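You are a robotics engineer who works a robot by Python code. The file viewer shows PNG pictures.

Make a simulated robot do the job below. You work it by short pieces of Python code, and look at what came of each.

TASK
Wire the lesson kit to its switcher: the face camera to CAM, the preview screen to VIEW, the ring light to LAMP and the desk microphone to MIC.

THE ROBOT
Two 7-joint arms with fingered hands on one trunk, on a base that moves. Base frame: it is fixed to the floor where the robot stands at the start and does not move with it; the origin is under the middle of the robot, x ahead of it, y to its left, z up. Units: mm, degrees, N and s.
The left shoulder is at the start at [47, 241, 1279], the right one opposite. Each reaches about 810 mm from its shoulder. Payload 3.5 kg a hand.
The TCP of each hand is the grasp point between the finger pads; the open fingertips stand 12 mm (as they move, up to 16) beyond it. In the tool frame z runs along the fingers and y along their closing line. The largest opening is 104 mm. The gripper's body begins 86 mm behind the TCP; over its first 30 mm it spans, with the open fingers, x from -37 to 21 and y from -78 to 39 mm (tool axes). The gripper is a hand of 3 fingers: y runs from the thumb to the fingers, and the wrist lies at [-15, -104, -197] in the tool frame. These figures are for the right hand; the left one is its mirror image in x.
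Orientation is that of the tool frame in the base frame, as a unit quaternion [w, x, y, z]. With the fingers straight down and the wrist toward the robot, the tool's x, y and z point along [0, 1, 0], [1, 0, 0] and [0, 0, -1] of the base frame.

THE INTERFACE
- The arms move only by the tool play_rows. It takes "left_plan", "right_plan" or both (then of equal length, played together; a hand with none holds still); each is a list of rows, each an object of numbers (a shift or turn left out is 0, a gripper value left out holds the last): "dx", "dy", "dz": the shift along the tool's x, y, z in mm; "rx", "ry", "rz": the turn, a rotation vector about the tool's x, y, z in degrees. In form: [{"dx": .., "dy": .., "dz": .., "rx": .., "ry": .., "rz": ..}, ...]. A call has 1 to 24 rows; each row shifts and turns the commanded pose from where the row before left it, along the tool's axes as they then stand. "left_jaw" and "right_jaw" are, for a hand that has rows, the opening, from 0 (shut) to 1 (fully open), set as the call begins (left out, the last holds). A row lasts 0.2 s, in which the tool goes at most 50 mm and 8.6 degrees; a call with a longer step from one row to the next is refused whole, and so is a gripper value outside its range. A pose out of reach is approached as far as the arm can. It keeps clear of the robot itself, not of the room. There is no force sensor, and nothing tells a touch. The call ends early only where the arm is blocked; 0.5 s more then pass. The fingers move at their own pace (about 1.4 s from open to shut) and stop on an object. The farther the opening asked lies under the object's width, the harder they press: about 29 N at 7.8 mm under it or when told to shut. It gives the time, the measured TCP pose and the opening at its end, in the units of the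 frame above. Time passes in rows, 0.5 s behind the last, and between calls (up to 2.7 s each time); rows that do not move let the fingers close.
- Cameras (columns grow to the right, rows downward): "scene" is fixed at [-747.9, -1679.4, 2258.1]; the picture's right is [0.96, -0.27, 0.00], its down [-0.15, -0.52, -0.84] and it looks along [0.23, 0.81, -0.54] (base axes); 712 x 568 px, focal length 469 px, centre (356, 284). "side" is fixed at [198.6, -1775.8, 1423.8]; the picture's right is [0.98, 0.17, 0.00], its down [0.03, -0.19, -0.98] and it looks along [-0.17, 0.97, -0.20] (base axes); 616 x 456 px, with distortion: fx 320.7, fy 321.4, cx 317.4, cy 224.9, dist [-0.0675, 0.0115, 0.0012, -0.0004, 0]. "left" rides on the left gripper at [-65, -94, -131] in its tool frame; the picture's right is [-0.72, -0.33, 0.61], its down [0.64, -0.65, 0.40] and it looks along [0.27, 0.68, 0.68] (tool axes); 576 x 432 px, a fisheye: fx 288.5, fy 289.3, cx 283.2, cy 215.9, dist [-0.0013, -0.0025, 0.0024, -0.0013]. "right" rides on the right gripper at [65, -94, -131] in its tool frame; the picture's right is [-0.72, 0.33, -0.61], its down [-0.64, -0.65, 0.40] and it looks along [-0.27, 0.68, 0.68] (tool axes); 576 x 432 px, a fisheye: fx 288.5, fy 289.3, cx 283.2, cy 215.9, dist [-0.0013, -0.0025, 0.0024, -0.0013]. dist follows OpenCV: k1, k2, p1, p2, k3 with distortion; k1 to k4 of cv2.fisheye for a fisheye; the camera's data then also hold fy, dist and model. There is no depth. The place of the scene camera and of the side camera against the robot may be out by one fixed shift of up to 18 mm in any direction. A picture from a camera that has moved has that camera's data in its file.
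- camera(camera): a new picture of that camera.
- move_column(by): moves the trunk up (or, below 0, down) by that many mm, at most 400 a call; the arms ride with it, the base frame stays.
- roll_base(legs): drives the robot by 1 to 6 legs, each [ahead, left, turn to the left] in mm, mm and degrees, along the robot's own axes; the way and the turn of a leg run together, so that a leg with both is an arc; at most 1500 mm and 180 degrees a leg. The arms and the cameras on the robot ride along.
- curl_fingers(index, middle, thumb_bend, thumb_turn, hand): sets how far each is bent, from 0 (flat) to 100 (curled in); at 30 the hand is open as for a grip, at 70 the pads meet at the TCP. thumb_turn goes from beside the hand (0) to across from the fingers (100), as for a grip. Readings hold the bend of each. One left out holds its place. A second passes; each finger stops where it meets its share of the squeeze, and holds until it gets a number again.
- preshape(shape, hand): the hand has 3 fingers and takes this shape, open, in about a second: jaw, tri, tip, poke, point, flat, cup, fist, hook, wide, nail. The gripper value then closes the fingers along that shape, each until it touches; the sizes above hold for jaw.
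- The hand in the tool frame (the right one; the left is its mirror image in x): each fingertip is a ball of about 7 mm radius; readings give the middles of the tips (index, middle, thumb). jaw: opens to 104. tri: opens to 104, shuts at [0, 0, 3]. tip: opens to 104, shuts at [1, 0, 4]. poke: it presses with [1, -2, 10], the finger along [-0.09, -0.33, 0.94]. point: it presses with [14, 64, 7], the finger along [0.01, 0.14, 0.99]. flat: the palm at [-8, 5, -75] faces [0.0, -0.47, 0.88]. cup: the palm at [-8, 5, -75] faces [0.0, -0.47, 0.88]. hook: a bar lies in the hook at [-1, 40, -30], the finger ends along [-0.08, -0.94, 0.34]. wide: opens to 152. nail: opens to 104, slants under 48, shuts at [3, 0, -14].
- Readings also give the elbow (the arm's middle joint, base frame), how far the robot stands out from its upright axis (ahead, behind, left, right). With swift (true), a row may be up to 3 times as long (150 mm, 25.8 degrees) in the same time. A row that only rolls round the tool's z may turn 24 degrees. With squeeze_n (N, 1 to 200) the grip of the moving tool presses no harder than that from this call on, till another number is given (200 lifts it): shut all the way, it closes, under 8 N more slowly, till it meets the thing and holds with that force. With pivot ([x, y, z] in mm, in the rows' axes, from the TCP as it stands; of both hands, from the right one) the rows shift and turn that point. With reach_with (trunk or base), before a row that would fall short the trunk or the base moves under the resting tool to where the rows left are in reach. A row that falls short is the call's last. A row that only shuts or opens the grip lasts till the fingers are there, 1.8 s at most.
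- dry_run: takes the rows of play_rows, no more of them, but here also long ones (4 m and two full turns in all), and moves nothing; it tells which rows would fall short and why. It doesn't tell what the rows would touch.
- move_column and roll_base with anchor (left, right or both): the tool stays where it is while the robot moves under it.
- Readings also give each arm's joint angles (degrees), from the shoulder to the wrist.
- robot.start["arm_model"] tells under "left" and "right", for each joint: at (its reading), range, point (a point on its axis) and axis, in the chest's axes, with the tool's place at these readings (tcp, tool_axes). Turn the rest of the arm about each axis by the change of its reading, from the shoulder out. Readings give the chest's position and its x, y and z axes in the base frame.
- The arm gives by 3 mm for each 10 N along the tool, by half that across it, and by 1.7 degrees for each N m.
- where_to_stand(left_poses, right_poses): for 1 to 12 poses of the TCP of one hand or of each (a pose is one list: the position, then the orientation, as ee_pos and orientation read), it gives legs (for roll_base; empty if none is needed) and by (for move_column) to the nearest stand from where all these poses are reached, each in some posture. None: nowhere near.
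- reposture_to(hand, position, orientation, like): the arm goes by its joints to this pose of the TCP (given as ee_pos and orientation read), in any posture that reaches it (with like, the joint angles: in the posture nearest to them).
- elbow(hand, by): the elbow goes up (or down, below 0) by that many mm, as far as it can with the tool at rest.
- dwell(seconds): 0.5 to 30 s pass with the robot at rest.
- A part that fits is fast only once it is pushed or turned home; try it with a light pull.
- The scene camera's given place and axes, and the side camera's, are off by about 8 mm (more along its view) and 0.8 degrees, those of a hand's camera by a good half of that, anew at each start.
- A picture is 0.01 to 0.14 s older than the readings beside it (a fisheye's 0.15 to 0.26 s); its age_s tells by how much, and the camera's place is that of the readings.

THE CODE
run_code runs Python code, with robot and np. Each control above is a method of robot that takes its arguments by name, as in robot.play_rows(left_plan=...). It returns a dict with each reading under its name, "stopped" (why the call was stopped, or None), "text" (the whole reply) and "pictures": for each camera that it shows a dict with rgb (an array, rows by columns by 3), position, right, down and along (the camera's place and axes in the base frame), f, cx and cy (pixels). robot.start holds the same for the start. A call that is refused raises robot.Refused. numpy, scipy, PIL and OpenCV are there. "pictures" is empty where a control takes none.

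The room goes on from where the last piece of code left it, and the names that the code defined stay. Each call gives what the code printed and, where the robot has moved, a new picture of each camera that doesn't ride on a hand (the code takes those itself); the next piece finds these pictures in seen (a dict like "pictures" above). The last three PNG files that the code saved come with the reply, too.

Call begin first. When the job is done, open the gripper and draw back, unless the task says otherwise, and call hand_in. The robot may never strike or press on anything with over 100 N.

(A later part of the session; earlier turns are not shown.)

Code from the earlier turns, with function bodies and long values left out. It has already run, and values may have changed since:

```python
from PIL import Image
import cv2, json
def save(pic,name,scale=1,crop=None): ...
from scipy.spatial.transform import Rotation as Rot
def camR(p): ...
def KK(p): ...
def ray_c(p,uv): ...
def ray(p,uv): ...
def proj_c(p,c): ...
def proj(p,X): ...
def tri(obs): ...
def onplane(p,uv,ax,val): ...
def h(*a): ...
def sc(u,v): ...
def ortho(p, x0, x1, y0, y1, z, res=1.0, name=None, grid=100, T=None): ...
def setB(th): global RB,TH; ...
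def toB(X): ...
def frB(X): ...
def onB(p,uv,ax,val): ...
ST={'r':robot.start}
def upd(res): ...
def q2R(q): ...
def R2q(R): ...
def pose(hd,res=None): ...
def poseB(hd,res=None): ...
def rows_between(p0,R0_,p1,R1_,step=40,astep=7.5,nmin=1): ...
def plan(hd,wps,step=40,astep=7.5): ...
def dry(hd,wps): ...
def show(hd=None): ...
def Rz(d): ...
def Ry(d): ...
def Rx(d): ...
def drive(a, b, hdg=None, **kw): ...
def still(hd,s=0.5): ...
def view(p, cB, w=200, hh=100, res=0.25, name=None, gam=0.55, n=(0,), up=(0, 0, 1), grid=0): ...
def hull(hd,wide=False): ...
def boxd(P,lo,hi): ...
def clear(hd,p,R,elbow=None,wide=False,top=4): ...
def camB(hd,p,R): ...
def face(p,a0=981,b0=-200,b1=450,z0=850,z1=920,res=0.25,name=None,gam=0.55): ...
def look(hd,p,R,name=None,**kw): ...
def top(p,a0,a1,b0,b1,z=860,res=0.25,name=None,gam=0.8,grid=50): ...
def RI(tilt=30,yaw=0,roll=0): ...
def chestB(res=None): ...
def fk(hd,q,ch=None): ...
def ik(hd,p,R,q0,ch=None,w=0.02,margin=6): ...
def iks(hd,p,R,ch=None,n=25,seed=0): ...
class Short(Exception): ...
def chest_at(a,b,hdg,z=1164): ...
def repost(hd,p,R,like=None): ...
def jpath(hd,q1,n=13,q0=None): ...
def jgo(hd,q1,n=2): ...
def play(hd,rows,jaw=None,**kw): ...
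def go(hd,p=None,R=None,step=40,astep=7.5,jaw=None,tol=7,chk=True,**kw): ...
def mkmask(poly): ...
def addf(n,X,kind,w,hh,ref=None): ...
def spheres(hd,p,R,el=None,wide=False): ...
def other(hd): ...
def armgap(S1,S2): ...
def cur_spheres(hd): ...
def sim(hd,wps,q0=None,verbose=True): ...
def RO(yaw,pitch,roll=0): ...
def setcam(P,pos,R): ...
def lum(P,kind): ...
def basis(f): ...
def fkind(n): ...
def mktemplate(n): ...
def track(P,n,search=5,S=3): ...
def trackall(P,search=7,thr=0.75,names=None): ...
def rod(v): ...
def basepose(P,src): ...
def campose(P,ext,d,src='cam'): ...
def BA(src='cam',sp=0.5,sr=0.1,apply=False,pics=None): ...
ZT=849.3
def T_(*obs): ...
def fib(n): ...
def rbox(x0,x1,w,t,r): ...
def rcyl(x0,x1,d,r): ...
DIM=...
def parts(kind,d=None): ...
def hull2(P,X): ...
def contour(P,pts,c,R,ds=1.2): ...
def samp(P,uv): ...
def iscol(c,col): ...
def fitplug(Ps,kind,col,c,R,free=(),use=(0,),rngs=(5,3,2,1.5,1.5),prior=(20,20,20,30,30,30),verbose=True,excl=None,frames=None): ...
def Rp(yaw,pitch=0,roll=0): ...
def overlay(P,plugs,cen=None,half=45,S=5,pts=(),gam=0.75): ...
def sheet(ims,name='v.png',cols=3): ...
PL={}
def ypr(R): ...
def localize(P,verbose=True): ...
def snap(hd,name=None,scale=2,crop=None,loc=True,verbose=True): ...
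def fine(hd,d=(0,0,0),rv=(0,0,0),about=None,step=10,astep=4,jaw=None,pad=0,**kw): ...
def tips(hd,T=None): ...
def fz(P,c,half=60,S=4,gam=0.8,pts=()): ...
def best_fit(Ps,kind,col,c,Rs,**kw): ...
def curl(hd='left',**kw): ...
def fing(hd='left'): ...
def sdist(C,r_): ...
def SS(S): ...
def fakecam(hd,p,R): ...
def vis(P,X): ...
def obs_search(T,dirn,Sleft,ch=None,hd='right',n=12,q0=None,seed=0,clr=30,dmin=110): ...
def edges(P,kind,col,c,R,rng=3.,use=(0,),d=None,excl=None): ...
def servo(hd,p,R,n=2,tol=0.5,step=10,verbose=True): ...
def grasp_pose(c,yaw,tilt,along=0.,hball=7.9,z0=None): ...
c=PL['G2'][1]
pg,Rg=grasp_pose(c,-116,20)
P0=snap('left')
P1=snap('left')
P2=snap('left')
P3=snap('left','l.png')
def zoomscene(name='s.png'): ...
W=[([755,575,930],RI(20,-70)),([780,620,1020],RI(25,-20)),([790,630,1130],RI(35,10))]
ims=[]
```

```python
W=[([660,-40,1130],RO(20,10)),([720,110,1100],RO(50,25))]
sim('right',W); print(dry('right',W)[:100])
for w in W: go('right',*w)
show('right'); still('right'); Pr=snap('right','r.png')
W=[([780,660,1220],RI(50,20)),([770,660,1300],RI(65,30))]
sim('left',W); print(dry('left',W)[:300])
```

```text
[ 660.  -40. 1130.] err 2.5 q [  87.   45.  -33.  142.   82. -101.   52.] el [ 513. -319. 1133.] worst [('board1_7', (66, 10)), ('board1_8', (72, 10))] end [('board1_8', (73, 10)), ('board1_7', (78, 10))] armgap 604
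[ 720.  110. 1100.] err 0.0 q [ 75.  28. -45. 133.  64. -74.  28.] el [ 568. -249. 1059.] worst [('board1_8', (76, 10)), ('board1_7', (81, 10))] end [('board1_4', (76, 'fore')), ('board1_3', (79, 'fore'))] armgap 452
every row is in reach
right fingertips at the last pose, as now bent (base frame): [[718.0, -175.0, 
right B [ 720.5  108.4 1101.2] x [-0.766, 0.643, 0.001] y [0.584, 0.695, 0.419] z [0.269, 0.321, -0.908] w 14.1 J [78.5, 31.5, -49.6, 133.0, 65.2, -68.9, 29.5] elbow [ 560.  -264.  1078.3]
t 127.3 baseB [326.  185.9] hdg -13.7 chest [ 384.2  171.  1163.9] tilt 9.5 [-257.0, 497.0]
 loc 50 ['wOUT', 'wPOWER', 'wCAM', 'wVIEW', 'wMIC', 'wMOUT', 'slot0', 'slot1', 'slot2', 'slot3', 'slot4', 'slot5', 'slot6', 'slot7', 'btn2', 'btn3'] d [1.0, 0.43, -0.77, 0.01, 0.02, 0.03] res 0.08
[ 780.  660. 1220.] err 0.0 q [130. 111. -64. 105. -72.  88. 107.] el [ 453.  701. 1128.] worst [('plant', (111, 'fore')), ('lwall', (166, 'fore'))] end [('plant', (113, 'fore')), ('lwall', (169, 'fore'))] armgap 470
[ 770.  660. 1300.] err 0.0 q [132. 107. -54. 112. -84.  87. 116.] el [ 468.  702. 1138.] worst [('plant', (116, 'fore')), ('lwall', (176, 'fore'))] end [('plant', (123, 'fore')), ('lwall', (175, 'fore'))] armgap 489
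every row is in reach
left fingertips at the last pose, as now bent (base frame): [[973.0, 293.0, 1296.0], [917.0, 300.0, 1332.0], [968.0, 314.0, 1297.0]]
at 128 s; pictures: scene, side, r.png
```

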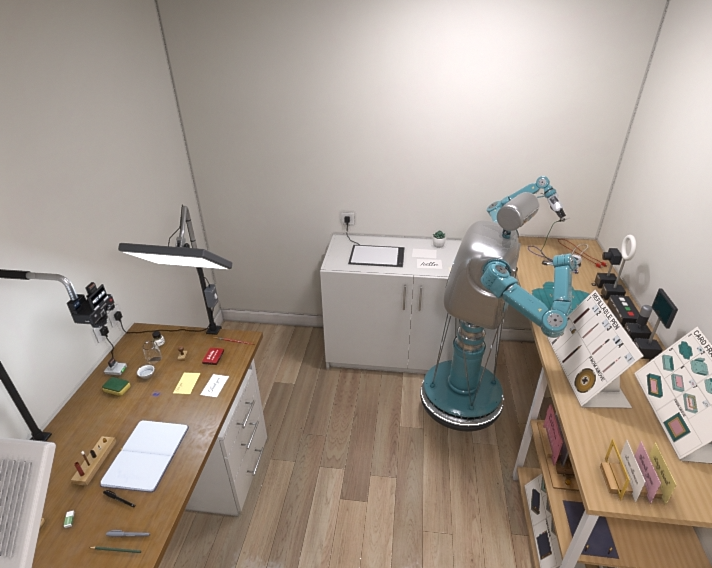

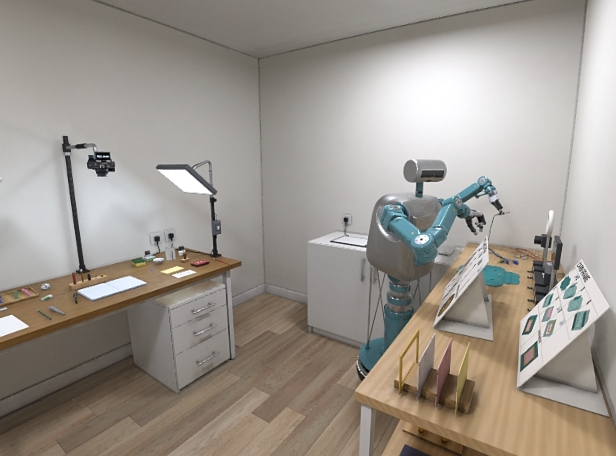

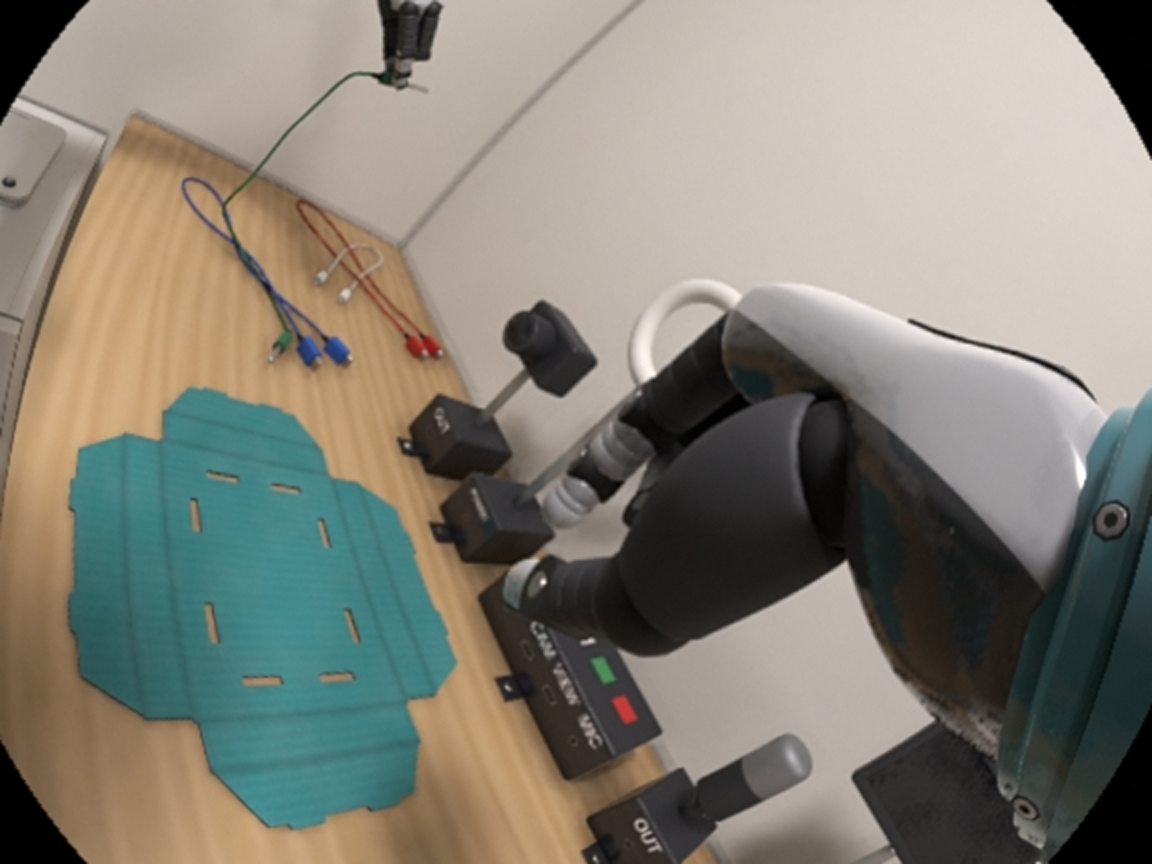

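```python
ims=[]
for w in [([780,660,1220],RI(50,20)),([770,660,1300],RI(65,30)),([770,660,1380],RI(75,30))]:
    go('left',*w,step=15,astep=5); still('left'); P=snap('right',verbose=False); ims.append(cv2.resize(np.asarray(P['rgb'])[0:220,40:260],None,fx=2.5,fy=2.5,interpolation=cv2.INTER_CUBIC)); fing()
ims.append(np.asarray(snap('left')['rgb']))
sheet(ims,cols=2); zoomscene()
```

```text
tip [65.0, 100.0, 68.0, 100.0] [[-0.9, 11.5, 4.4], [7.8, -2.0, -59.8], [-1.6, -9.4, 3.0]] 6.6
tip [64.0, 100.0, 68.0, 100.0] [[-0.8, 13.6, 5.0], [7.8, -2.0, -59.8], [-0.8, -8.7, 2.9]] 5.4
tip [64.0, 100.0, 68.0, 100.0] [[-0.8, 13.6, 5.0], [7.8, -2.0, -59.8], [-0.8, -8.7, 2.9]] 5.9
 loc 54 ['wOUT'] d [-0.15, 0.06, -0.14, 0.02, 0.03, -0.01] res 0.05
at 137 s; pictures: scene, side, v.png, s.png
```

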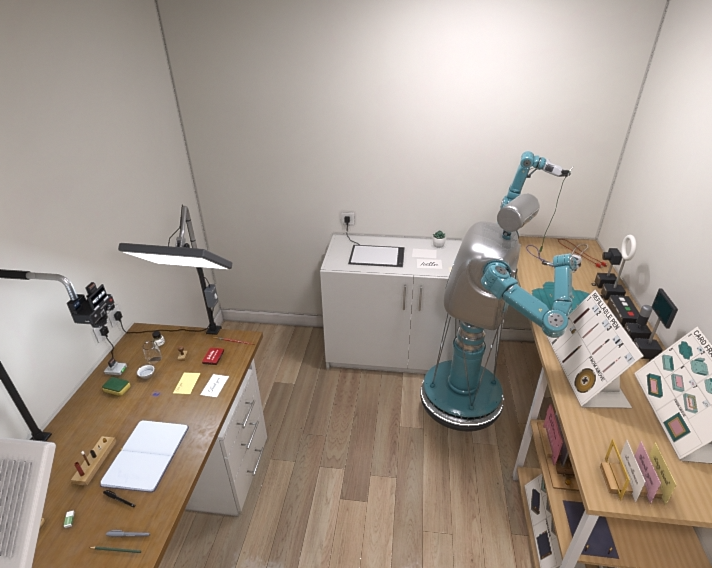

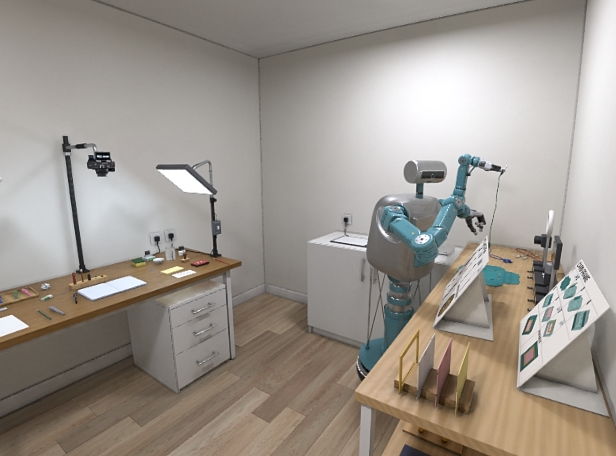

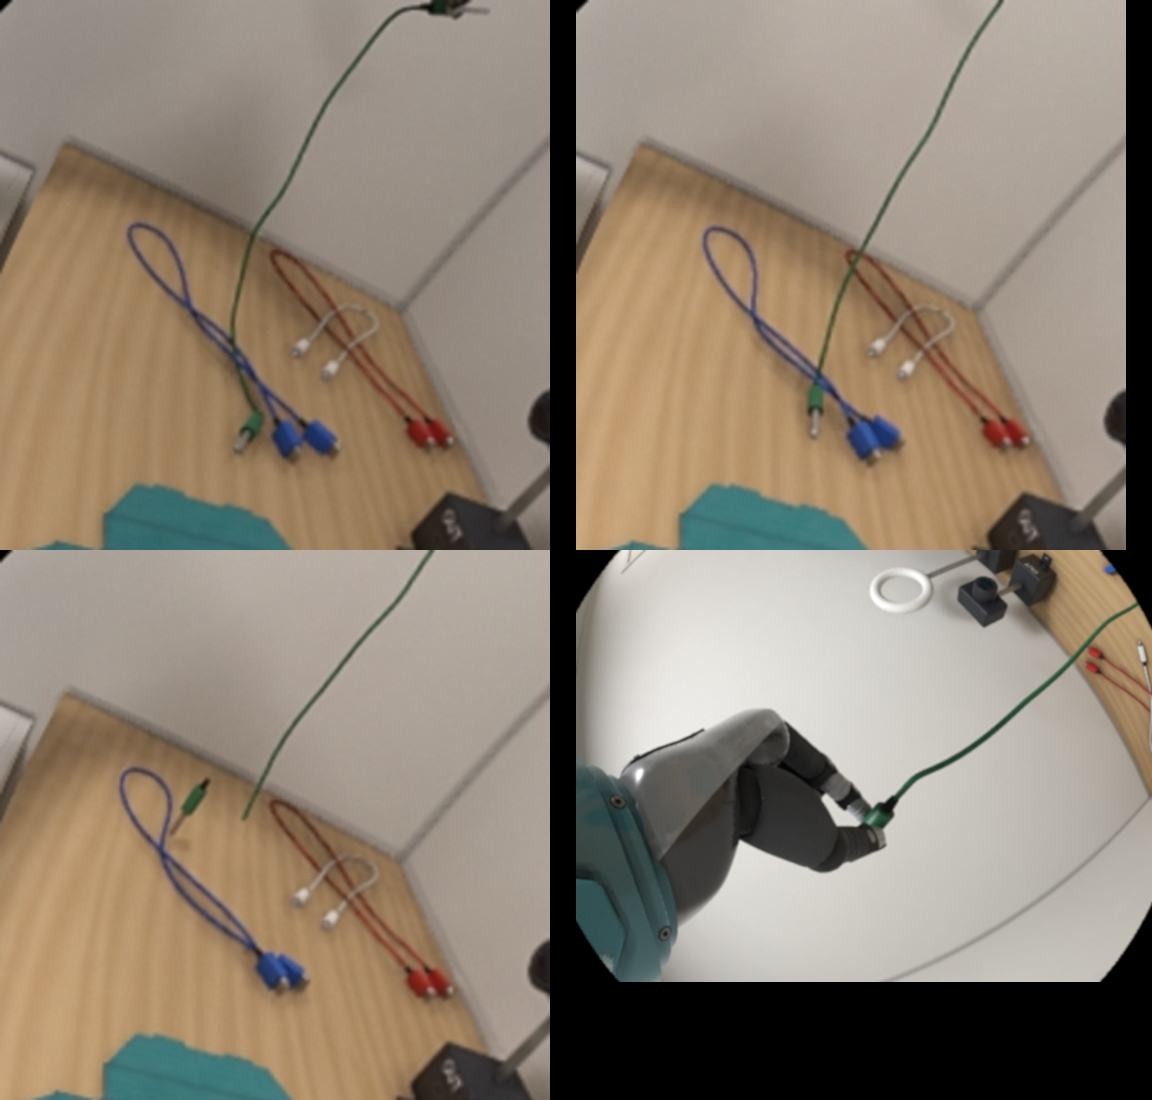

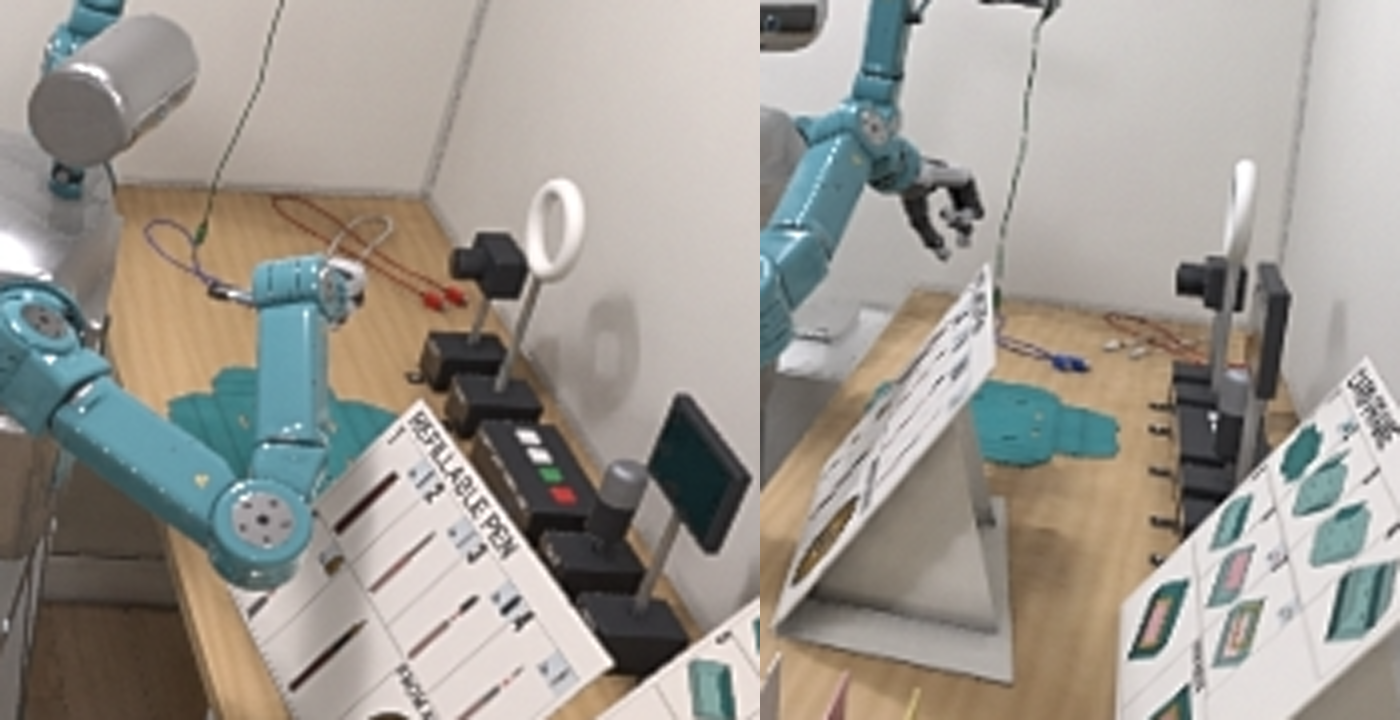

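```python
W=[([770,660,1420],RI(75,30)),([860,290,1430],RI(75,0)),([870,280,1375],RI(70,0)),([790,290,1300],RI(55,0)),([730,300,1180],RI(40,0)),([760,330,1060],RI(25,0))]
sim('left',W); print(dry('left',W)[:400])
```

```text
[ 770.  660. 1420.] err 0.0 q [136.  83. -36.  97. -99. 104. 110.] el [ 563.  681. 1207.] worst [('plant', (180, 'fore')), ('lwall', (186, 'fore'))] end [('lwall', (196, 'fore')), ('plant', (205, 'fore'))] armgap 526
[ 860.  290. 1430.] err 0.0 q [ 126.   48.  -46.  105. -102.   83.  136.] el [ 692.  560. 1271.] worst [('lwall', (200, 'fore')), ('plant', (212, 'fore'))] end [('wall', (269, 11)), ('ring', (275, 11))] armgap 293
[ 870.  280. 1375.] err 0.0 q [ 120.   51.  -47.  111. -102.   81.  141.] el [ 696.  569. 1246.] worst [('ring', (227, 11)), ('wall', (259, 11))] end [('ring', (227, 11)), ('wall', (259, 11))] armgap 253
[ 790.  290. 1300.] err 0.0 q [120.  57. -45. 124. -88.  88. 158.] el [ 677.  597. 1236.] worst [('ring', (233, 11)), ('lwall', (294, 'fore'))] end [('ring', (249, 11)), ('lwall', (280, 'fore'))] armgap 196
[ 730.  300. 1180.] err 0.0 q [109.  71. -44. 143. -78.  80. 170.] el [ 638.  643. 1196.] worst [('plant', (229, 'fore')), ('lwall', (234, 'fore'))] end [('plant', (229, 'fore')), ('lwall', (234, 'fore'))] armgap 142
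[ 760.  330. 1060.] err 2.2 q [ 89.  86. -56. 141. -80.  62. 154.] el [ 580.  678. 1163.] worst [('plant', (171, 'fore')), ('lwall', (199, 'fore'))] end [('plant', (171, 'fore')), ('lwall', (199, 'fore'))] armgap 143
every row is in reach
left fingertips at the last pose, as now bent (base frame): [[823.0, -8.0, 1056.0], [812.0, 14.0, 1117.0], [831.0, 13.0, 1057.0]]
at 140 s; pictures: scene, side
```

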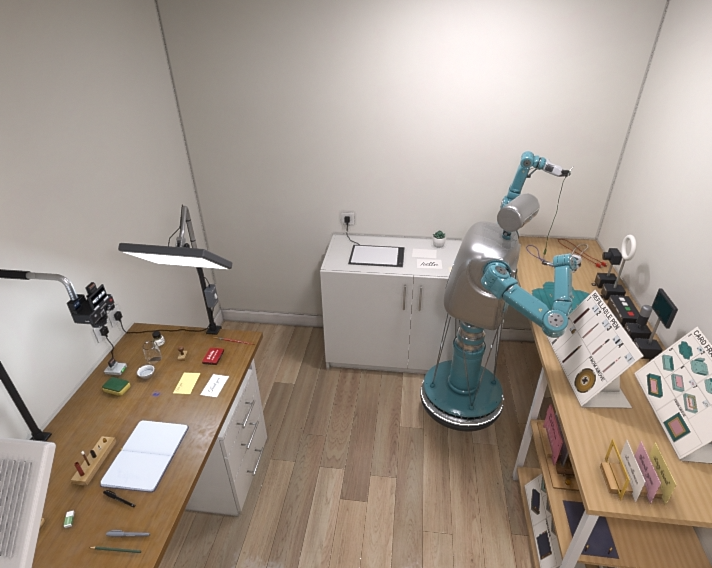

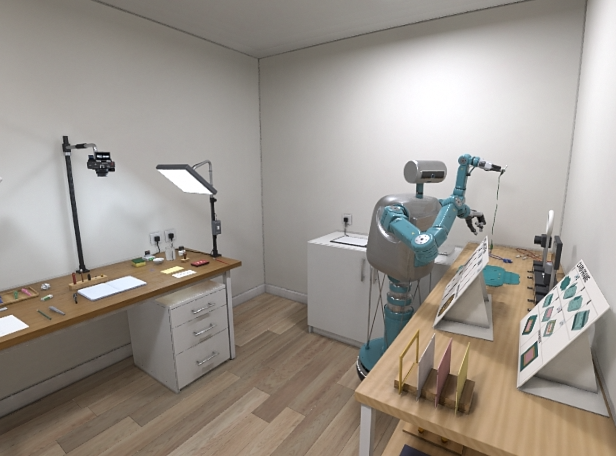

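```python
go('left',[770,660,1420],RI(75,30),step=15)
go('left',[880,280,1425],RI(75,-5),step=12,astep=4); still('left',4)
P=snap('right','r.png'); show('left')
```

```text
loc 55 ['wOUT', 'wPOWER', 'wCAM', 'wVIEW', 'wMIC', 'wMOUT', 'slot0', 'slot1', 'slot2', 'slot3', 'slot4', 'slot5', 'slot6', 'slot7', 'btn2', 'btn3'] d [0.74, 0.45, -0.16, 0.02, -0.02, 0.02] res 0.08
left B [ 881.6  279.2 1426.4] x [0.266, -0.012, 0.964] y [-0.083, -0.997, 0.01] z [0.96, -0.083, -0.266] w 5.9 J [123.6, 47.6, -45.8, 100.4, -99.5, 78.4, 129.8] elbow [ 695.9  556.5 1258.3]
t 152.8 baseB [326.  185.9] hdg -13.7 chest [ 385.1  170.8 1156.9] tilt 9.8 [-252.0, 502.0]
at 153 s; pictures: scene, side, r.png
```

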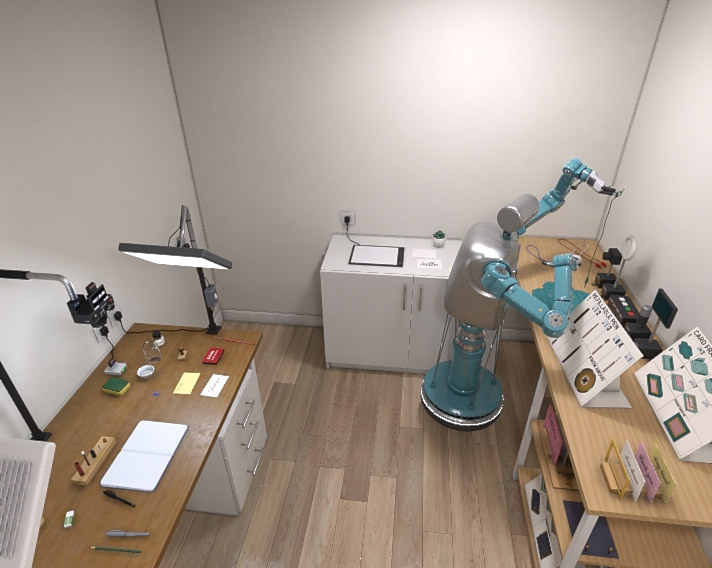

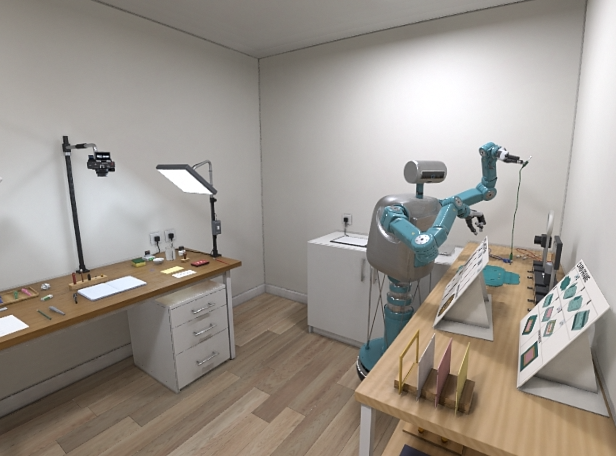

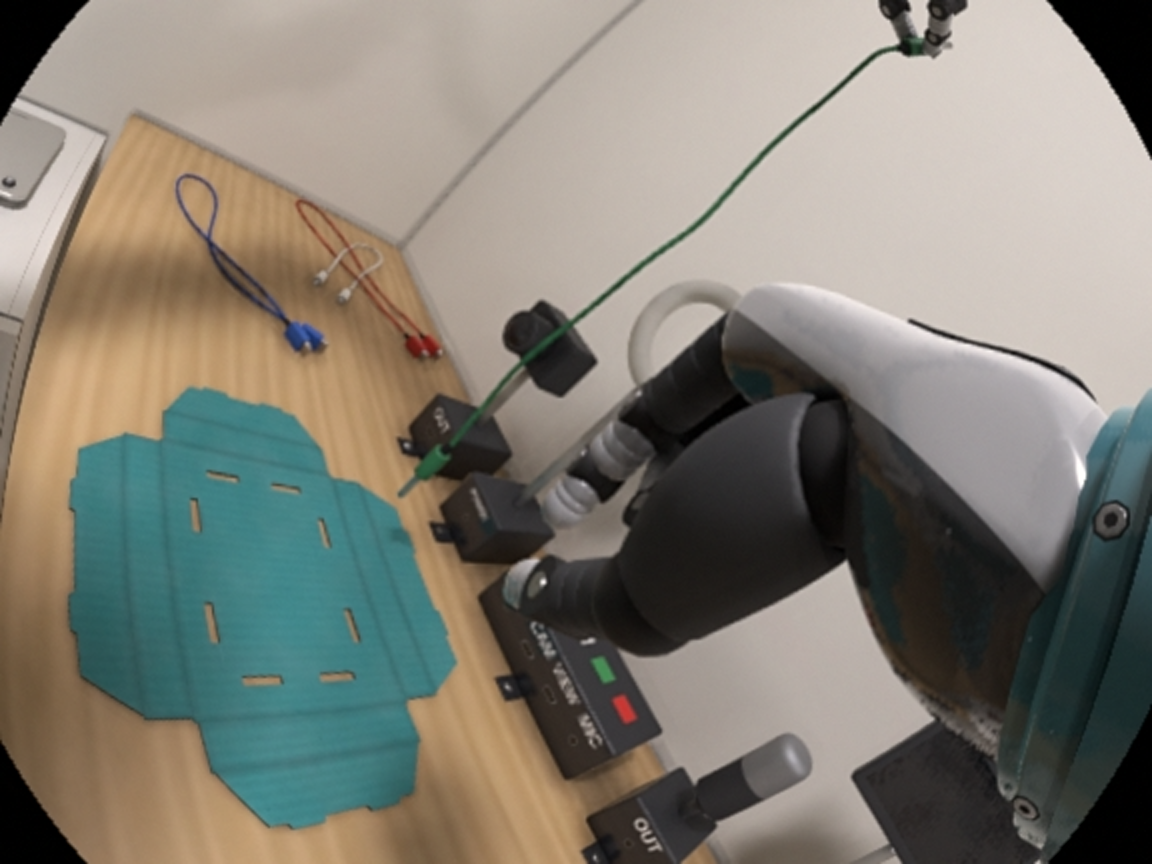

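```python
ims=[]
for w in [([870,280,1372],RI(70,-5)),([800,290,1320],RI(55,-15)),([750,310,1200],RI(40,-25)),([780,330,1080],RI(25,-25))]:
    go('left',*w,step=14,astep=4); still('left'); P=snap('right',verbose=False); ims.append(np.asarray(P['rgb']))
sheet(ims,cols=2); show('left'); fing()
```

```text
left B [ 779.1  332.2 1079.1] x [0.82, -0.383, 0.426] y [-0.421, -0.907, -0.004] z [0.388, -0.176, -0.905] w 0.0 J [79.3, 78.5, -44.6, 124.6, -60.9, 72.9, 118.4] elbow [ 611.9  666.7 1146.7]
t 164.1 baseB [326.  185.9] hdg -13.7 chest [ 385.1  170.9 1160.5] tilt 9.6 [-252.0, 502.0]
tip [70.0, 100.0, 70.0, 100.0] [[-2.4, 3.6, 3.5], [8.6, -1.7, -58.9], [4.4, -2.0, 1.6]] 0.0
at 164 s; pictures: scene, side, v.png
```

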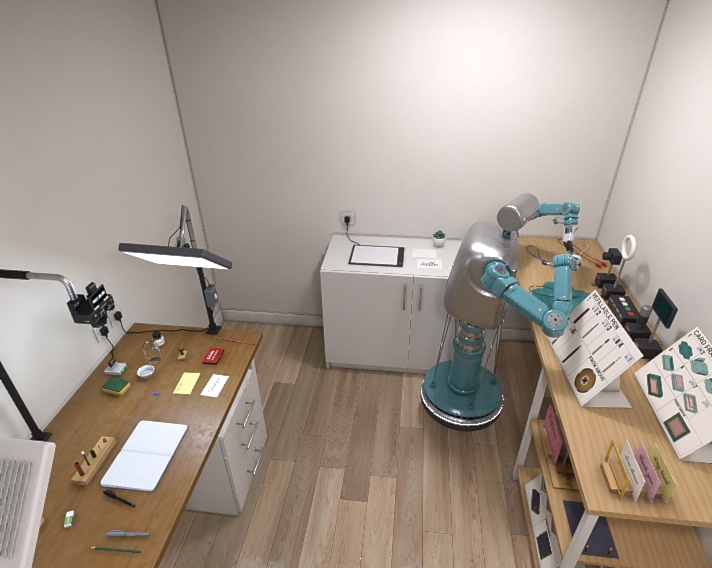

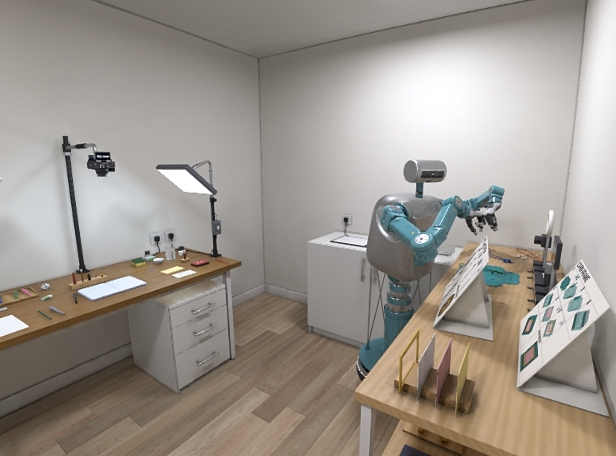

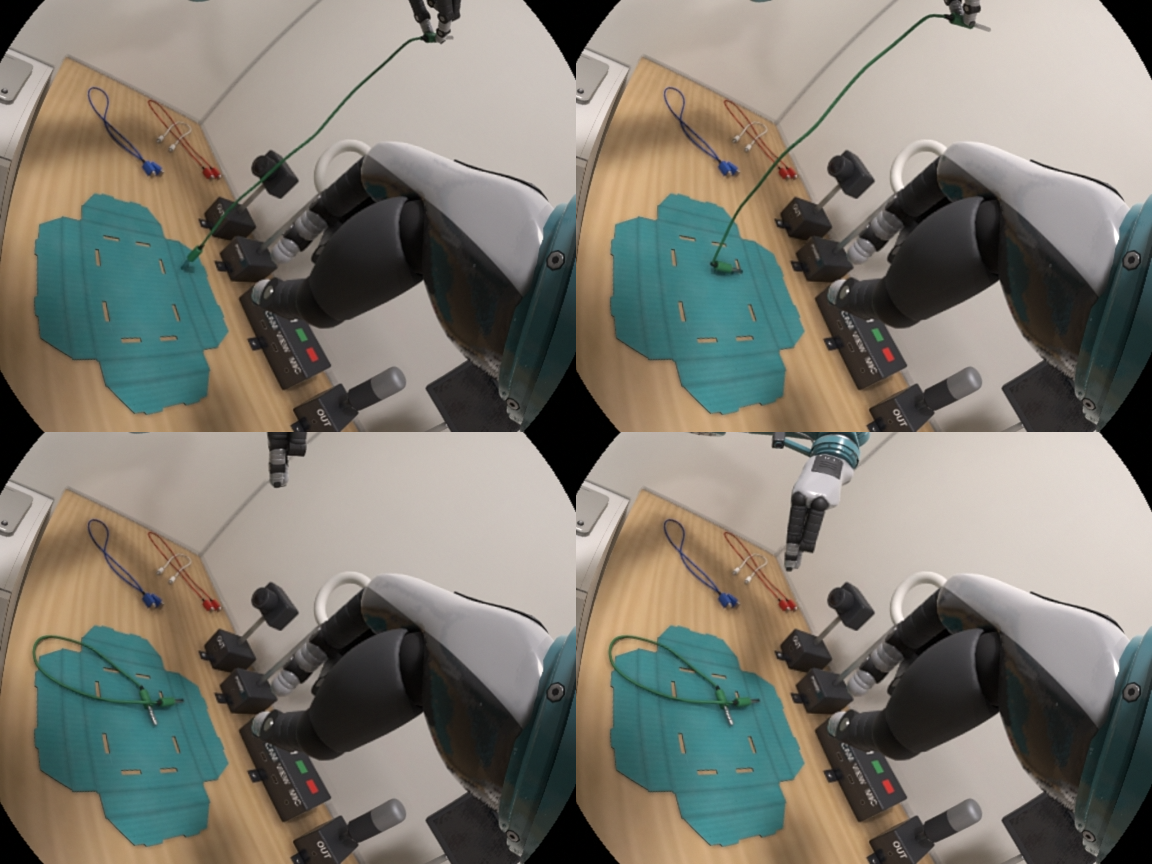

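```python
play('left',[{}],jaw=0.14)
pl_=np.array([830,400,1060.]); Rl_=RI(15,-75); q=sim('left',[(pl_,Rl_)])
o=obs_search(pl_,[0.1,-1,0.15],spheres('left',pl_,Rl_,fk('left',q)[2][3]),n=10)
print(ST['r']['right_joint angles'])
```

```text
[ 830.  400. 1060.] err 0.0 q [106.  60. -80.  83. -48. 114.  61.] el [ 689.  599. 1181.] worst [('ring', (85, 2)), ('camhead', (102, 9))] end [('ring', (85, 2)), ('camhead', (102, 9))] armgap 188
3 q [ 91. -12. -93.  68. 107. -50. 126.] tcp [771. 372. 952.] z [-0.24, 0.95, -0.2] el [ 646.  -48. 1112.] clr 30 gap 77 v [  11. -118.   18.] D 120 vis 41
3 q [ 91. -12. -94.  69. -71.  47. -52.] tcp [770. 377. 958.] z [-0.22, 0.96, -0.15] el [ 646.  -49. 1113.] clr 30 gap 73 v [  11. -120.   18.] D 121 vis 55
46 q [ 94.  -7. -85.  75.  18.  33. -41.] tcp [ 789.  385. 1208.] z [0.45, 0.78, 0.44] el [ 648.  -76. 1131.] clr 28 gap 39 v [  -1. -146.   47.] D 153 vis 58
[79.4, 31.9, -50.1, 133.2, 65.6, -68.5, 30.1]
at 165 s; pictures: scene, side
```

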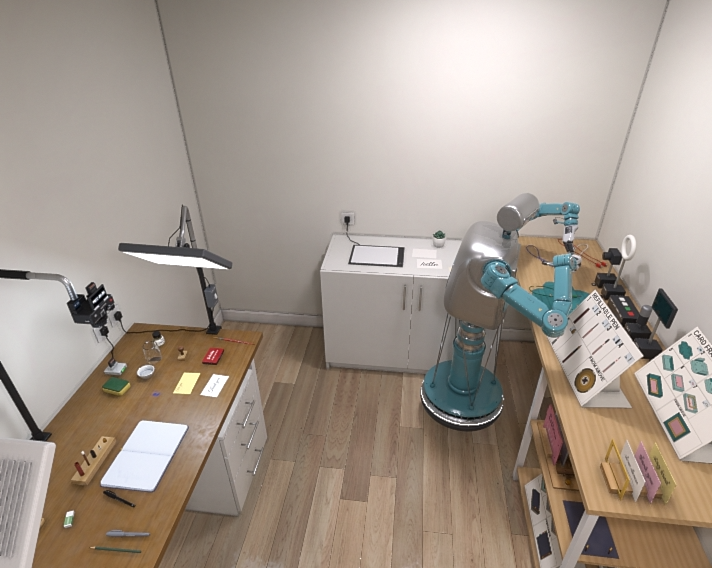

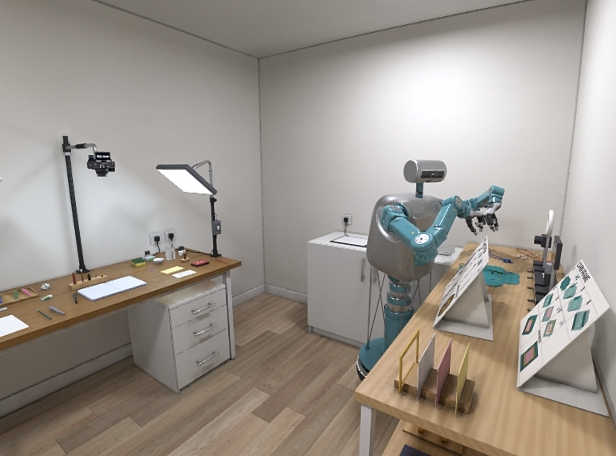

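```python
go('left',[830,450,1080],RI(15,-60))
qs=o[0]['q']; print(np.round(o[0]['R'],2).tolist())
def jpath(hd,q1,n=11,q0=None):
    q0=np.array(ST['r'][hd+'_joint angles'] if q0 is None else q0); SO=cur_spheres(other(hd))
    for t in np.linspace(0,1,n):
        p,R,pts,_=fk(hd,q0+(np.array(q1)-q0)*t); print(round(t,2),p,pts[3],clear(hd,p,R,pts[3],top=2),'gap',round(armgap(spheres(hd,p,R,pts[3]),SO)))
jpath('right',qs)
```

```text
[[0.94, 0.22, -0.24], [0.28, -0.14, 0.95], [0.17, -0.96, -0.2]]
0.0 [ 721.2  107.6 1099.6] [ 563.3 -265.8 1081.8] [('board1_4', (92, 'fore')), ('board1_5', (93, 'fore'))] gap 308
0.1 [ 720.9  140.4 1086.2] [ 579.2 -247.1 1081.9] [('board1_4', (79, 'fore')), ('board1_5', (79, 'fore'))] gap 278
0.2 [ 720.1  172.5 1074.2] [ 593.6 -227.2 1082.9] [('board1_7', (64, 'fore')), ('board1_8', (64, 'fore'))] gap 251
0.3 [ 719.6  203.8 1062.6] [ 606.3 -206.5 1084.7] [('board1_8', (43, 'fore')), ('board1_7', (45, 'fore'))] gap 224
0.4 [ 720.5  233.9 1050.7] [ 617.4 -185.  1087.2] [('board1_7', (28, 'fore')), ('board1_8', (29, 'fore'))] gap 199
0.5 [ 723.1  262.7 1037.8] [ 626.8 -162.8 1090.4] [('board1_7', (17, 'fore')), ('board1_8', (18, 'fore'))] gap 179
0.6 [ 728.   289.7 1023.1] [ 634.3 -140.3 1094. ] [('board1_7', (8, 'fore')), ('board1_6', (16, 'fore'))] gap 165
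0.7 [ 735.2  314.6 1006.7] [ 640.  -117.3 1098. ] [('board1_7', (9, 'fore')), ('board1_6', (12, 'fore'))] gap 150
0.8 [744.8 336.8 988.6] [ 643.8  -94.3 1102.4] [('board1_7', (10, 'fore')), ('board1_6', (12, 'fore'))] gap 141
0.9 [756.9 355.9 969.6] [ 645.8  -71.2 1106.9] [('board1_6', (18, 'fore')), ('board1_7', (18, 'fore'))] gap 130
1.0 [771.4 371.5 950.7] [ 646.   -48.2 1111.5] [('board1_6', (26, 'fore')), ('board1_7', (26, 'fore'))] gap 122
at 167 s; pictures: scene, side
```

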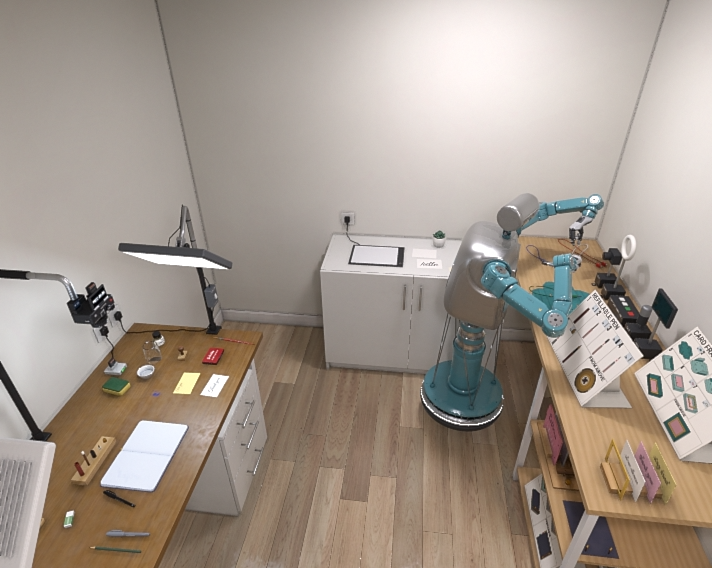

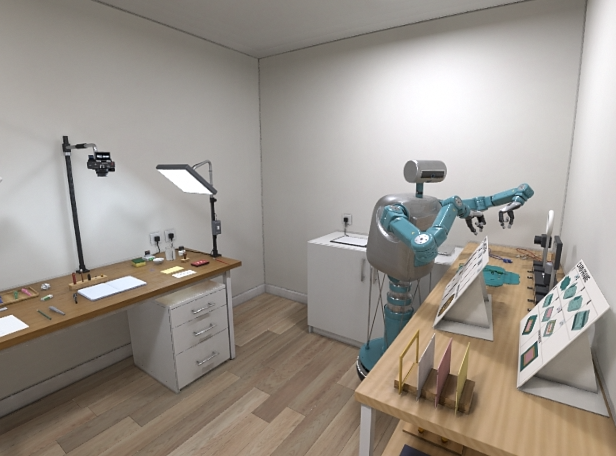

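```python
pl_=np.array([830,400,1100.]); Rl_=RI(25,-20); q=sim('left',[(pl_,Rl_)])
o=obs_search(pl_,[-0.2,-1,0.25],spheres('left',pl_,Rl_,fk('left',q)[2][3]),n=14,clr=85,q0=[105,-5,-100,75,100,-50,110],dmin=125)
qs=o[0]['q']; print(np.round(o[0]['R'],2).tolist())
p,R=poseB('right'); qm,e=ik('right',p,R,[115,35,-80,133,70,-70,60]); print(qm,e,fk('right',qm)[2][3])
jpath('right',qs,q0=qm)
```

```text
[ 830.  400. 1100.] err 0.0 q [101.  83. -66. 110. -55.  78. 107.] el [ 594.  672. 1170.] worst [('camhead', (123, 9)), ('ring', (157, 3))] end [('camhead', (144, 11)), ('ring', (177, 11))] armgap 246
10 q [ 113.  -13. -105.   78.  119.  -40.  141.] tcp [759. 371. 999.] z [-0.14, 0.94, -0.31] el [ 643.  -43. 1215.] clr 84 gap 57 v [ -16. -111.   37.] D 118 vis 34
10 q [ 116.   -5. -104.   90.  142.  -34.  143.] tcp [ 711.  359. 1048.] z [-0.1, 0.99, -0.08] el [ 639.  -85. 1235.] clr 85 gap 84 v [ -33. -153.   42.] D 162 vis 35
24 q [ 115.   -6. -102.   90.   97.  -47.  166.] tcp [771. 321. 999.] z [0.05, 0.9, -0.42] el [ 641.  -77. 1227.] clr 84 gap 92 v [ -29. -151.   50.] D 162 vis 34
[[0.96, 0.25, -0.14], [0.21, -0.26, 0.94], [0.2, -0.93, -0.31]]
[105.4  42.2 -78.2 133.3  67.7 -45.8  41.8] 0.008100824274821401 [ 536.8 -301.5 1187. ]
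0.0 [ 720.9  107.8 1099.2] [ 536.8 -301.5 1187. ] [('board1_8', (100, 3)), ('board1_7', (109, 3))] gap 308
0.1 [ 721.8  135.8 1088.7] [ 558.3 -281.8 1190.7] [('board1_8', (93, 3)), ('board1_7', (103, 3))] gap 283
0.2 [ 722.5  164.  1079.6] [ 577.7 -260.  1194.5] [('board1_8', (91, 'fore')), ('board1_7', (102, 'fore'))] gap 258
0.3 [ 723.8  192.2 1071.2] [ 594.9 -236.4 1198.3] [('board1_8', (79, 'fore')), ('board1_7', (91, 'fore'))] gap 235
0.4 [ 726.1  220.2 1063. ] [ 609.7 -211.3 1202. ] [('board1_8', (68, 'fore')), ('board1_7', (81, 'fore'))] gap 212
0.5 [ 729.5  247.7 1054.3] [ 621.9 -184.9 1205.4] [('board1_8', (63, 'fore')), ('board1_7', (75, 'fore'))] gap 191
0.6 [ 734.1  274.7 1044.8] [ 631.5 -157.5 1208.5] [('board1_8', (59, 'fore')), ('board1_7', (73, 'fore'))] gap 167
0.7 [ 739.7  300.7 1034.3] [ 638.5 -129.3 1211.2] [('board1_8', (59, 'fore')), ('board1_7', (72, 'fore'))] gap 146
0.8 [ 746.   325.5 1022.9] [ 642.7 -100.6 1213.3] [('board1_8', (64, 'fore')), ('board1_7', (76, 'fore'))] gap 129
0.9 [ 752.6  349.1 1010.8] [ 644.3  -71.6 1214.7] [('board1_8', (70, 'fore')), ('board1_7', (81, 'fore'))] gap 112
1.0 [759.  371.2 998.7] [ 643.2  -42.7 1215.4] [('board1_8', (81, 'fore')), ('board1_7', (92, 'fore'))] gap 96
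at 167 s; pictures: none, as the robot has not moved
```

```python
res=upd(robot.elbow(hand='right',by=115)); show('right')
QPARK=np.array(ST['r']['right_joint angles'])
QSTN=qs.copy(); jgo('right',qs,3); show('right')
go('left',[830,400,1090],RI(15,-70)); show('left')
def lookL(half=40,S=5,c=None,plugs=[]):
    still('left'); Pl=snap('left',verbose=False); Pr=snap('right',verbose=False)
    return Pl,Pr
ims=[]
def prof(txt):
    Pl,Pr=lookL(); fing(); p,R=Pl['T']; im=view(Pr,p+R@[0,0,-15],80,80,0.2,gam=0.7,up=-R[:,2]); cv2.putText(im,txt,(5,20),0,0.6,(255,0,0),2); ims.append(im); return Pr
Pr=prof('tip .14'); save(Pr,'r.png',2)
for sh,js in(('nail',(0.24,0.13,0.0)),('jaw',(0.13,)),('tri',(0.13,))):
    upd(robot.preshape(shape=sh,hand='left'))
    for j in js: play('left',[{}],jaw=j); prof(sh+' %.2f'%j)
sheet(ims)
```

```text
right B [ 720.2  108.1 1099.6] x [-0.77, 0.638, 0.003] y [0.58, 0.697, 0.421] z [0.267, 0.326, -0.907] w 14.1 J [108.5, 42.5, -80.2, 133.0, 69.4, -44.1, 41.7] elbow [ 534.3 -299.6 1194.5]
t 168.1 baseB [326.  185.9] hdg -13.7 chest [ 385.7  170.5 1155.4] tilt 9.8 [-252.0, 502.0]
[110.  24. -89. 115.  86. -43.  75.] [106.9, 23.8, -86.1, 114.6, 84.4, -45.3, 74.4]
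[111.   5. -97.  97. 102. -42. 108.] [109.2, 5.7, -94.4, 96.5, 100.0, -44.0, 108.2]
[ 113.  -13. -105.   78.  119.  -40.  141.] [104.6, -11.4, -96.1, 78.4, 105.0, -48.4, 145.6]
right B [757.7 370.7 997. ] x [0.957, 0.212, 0.197] y [0.25, -0.263, -0.932] z [-0.146, 0.941, -0.304] w 14.1 J [104.6, -11.4, -96.1, 78.4, 105.0, -48.4, 145.6] elbow [ 648.1  -51.3 1172.9]
t 172.0 baseB [326.  185.9] hdg -13.7 chest [ 385.1  170.9 1158.8] tilt 9.7 [-252.0, 502.0]
left B [ 827.8  400.8 1089.4] x [0.328, -0.91, 0.256] y [-0.941, -0.339, 0.001] z [0.086, -0.241, -0.967] w 13.9 J [107.8, 60.4, -77.2, 81.9, -46.1, 115.2, 68.0] elbow [ 686.5  601.1 1185.3]
t 172.9 baseB [325.8 185.9] hdg -13.7 chest [ 384.4  171.3 1159.3] tilt 9.6 [-252.0, 502.0]
tip [63.0, 93.0, 64.0, 100.0] [[0.1, 14.2, 3.6], [8.2, -2.8, -47.9], [-0.1, -14.6, 3.6]] 13.9
nail [71.0, 93.0, 50.0, 100.0] [[-1.5, 19.3, -13.5], [8.7, -3.0, -47.1], [-2.0, -19.7, -15.4]] 24.3
nail [73.0, 93.0, 50.0, 100.0] [[-2.1, 14.1, -14.3], [9.1, -4.6, -48.5], [-2.7, -14.1, -14.7]] 13.9
nail [77.0, 97.0, 52.0, 100.0] [[-4.8, 2.3, -14.0], [8.2, -3.2, -53.5], [-1.5, -6.0, -15.4]] 0.1
jaw [65.0, 65.0, 65.0, 100.0] [[-6.3, 14.1, 4.8], [11.2, 14.6, 3.6], [0.4, -14.2, 3.3]] 12.8
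tri [64.0, 65.0, 65.0, 100.0] [[-9.0, 14.3, 4.4], [9.4, 13.8, 3.7], [-0.3, -15.3, 3.2]] 12.5
at 188 s; pictures: scene, side, r.png, v.png
```

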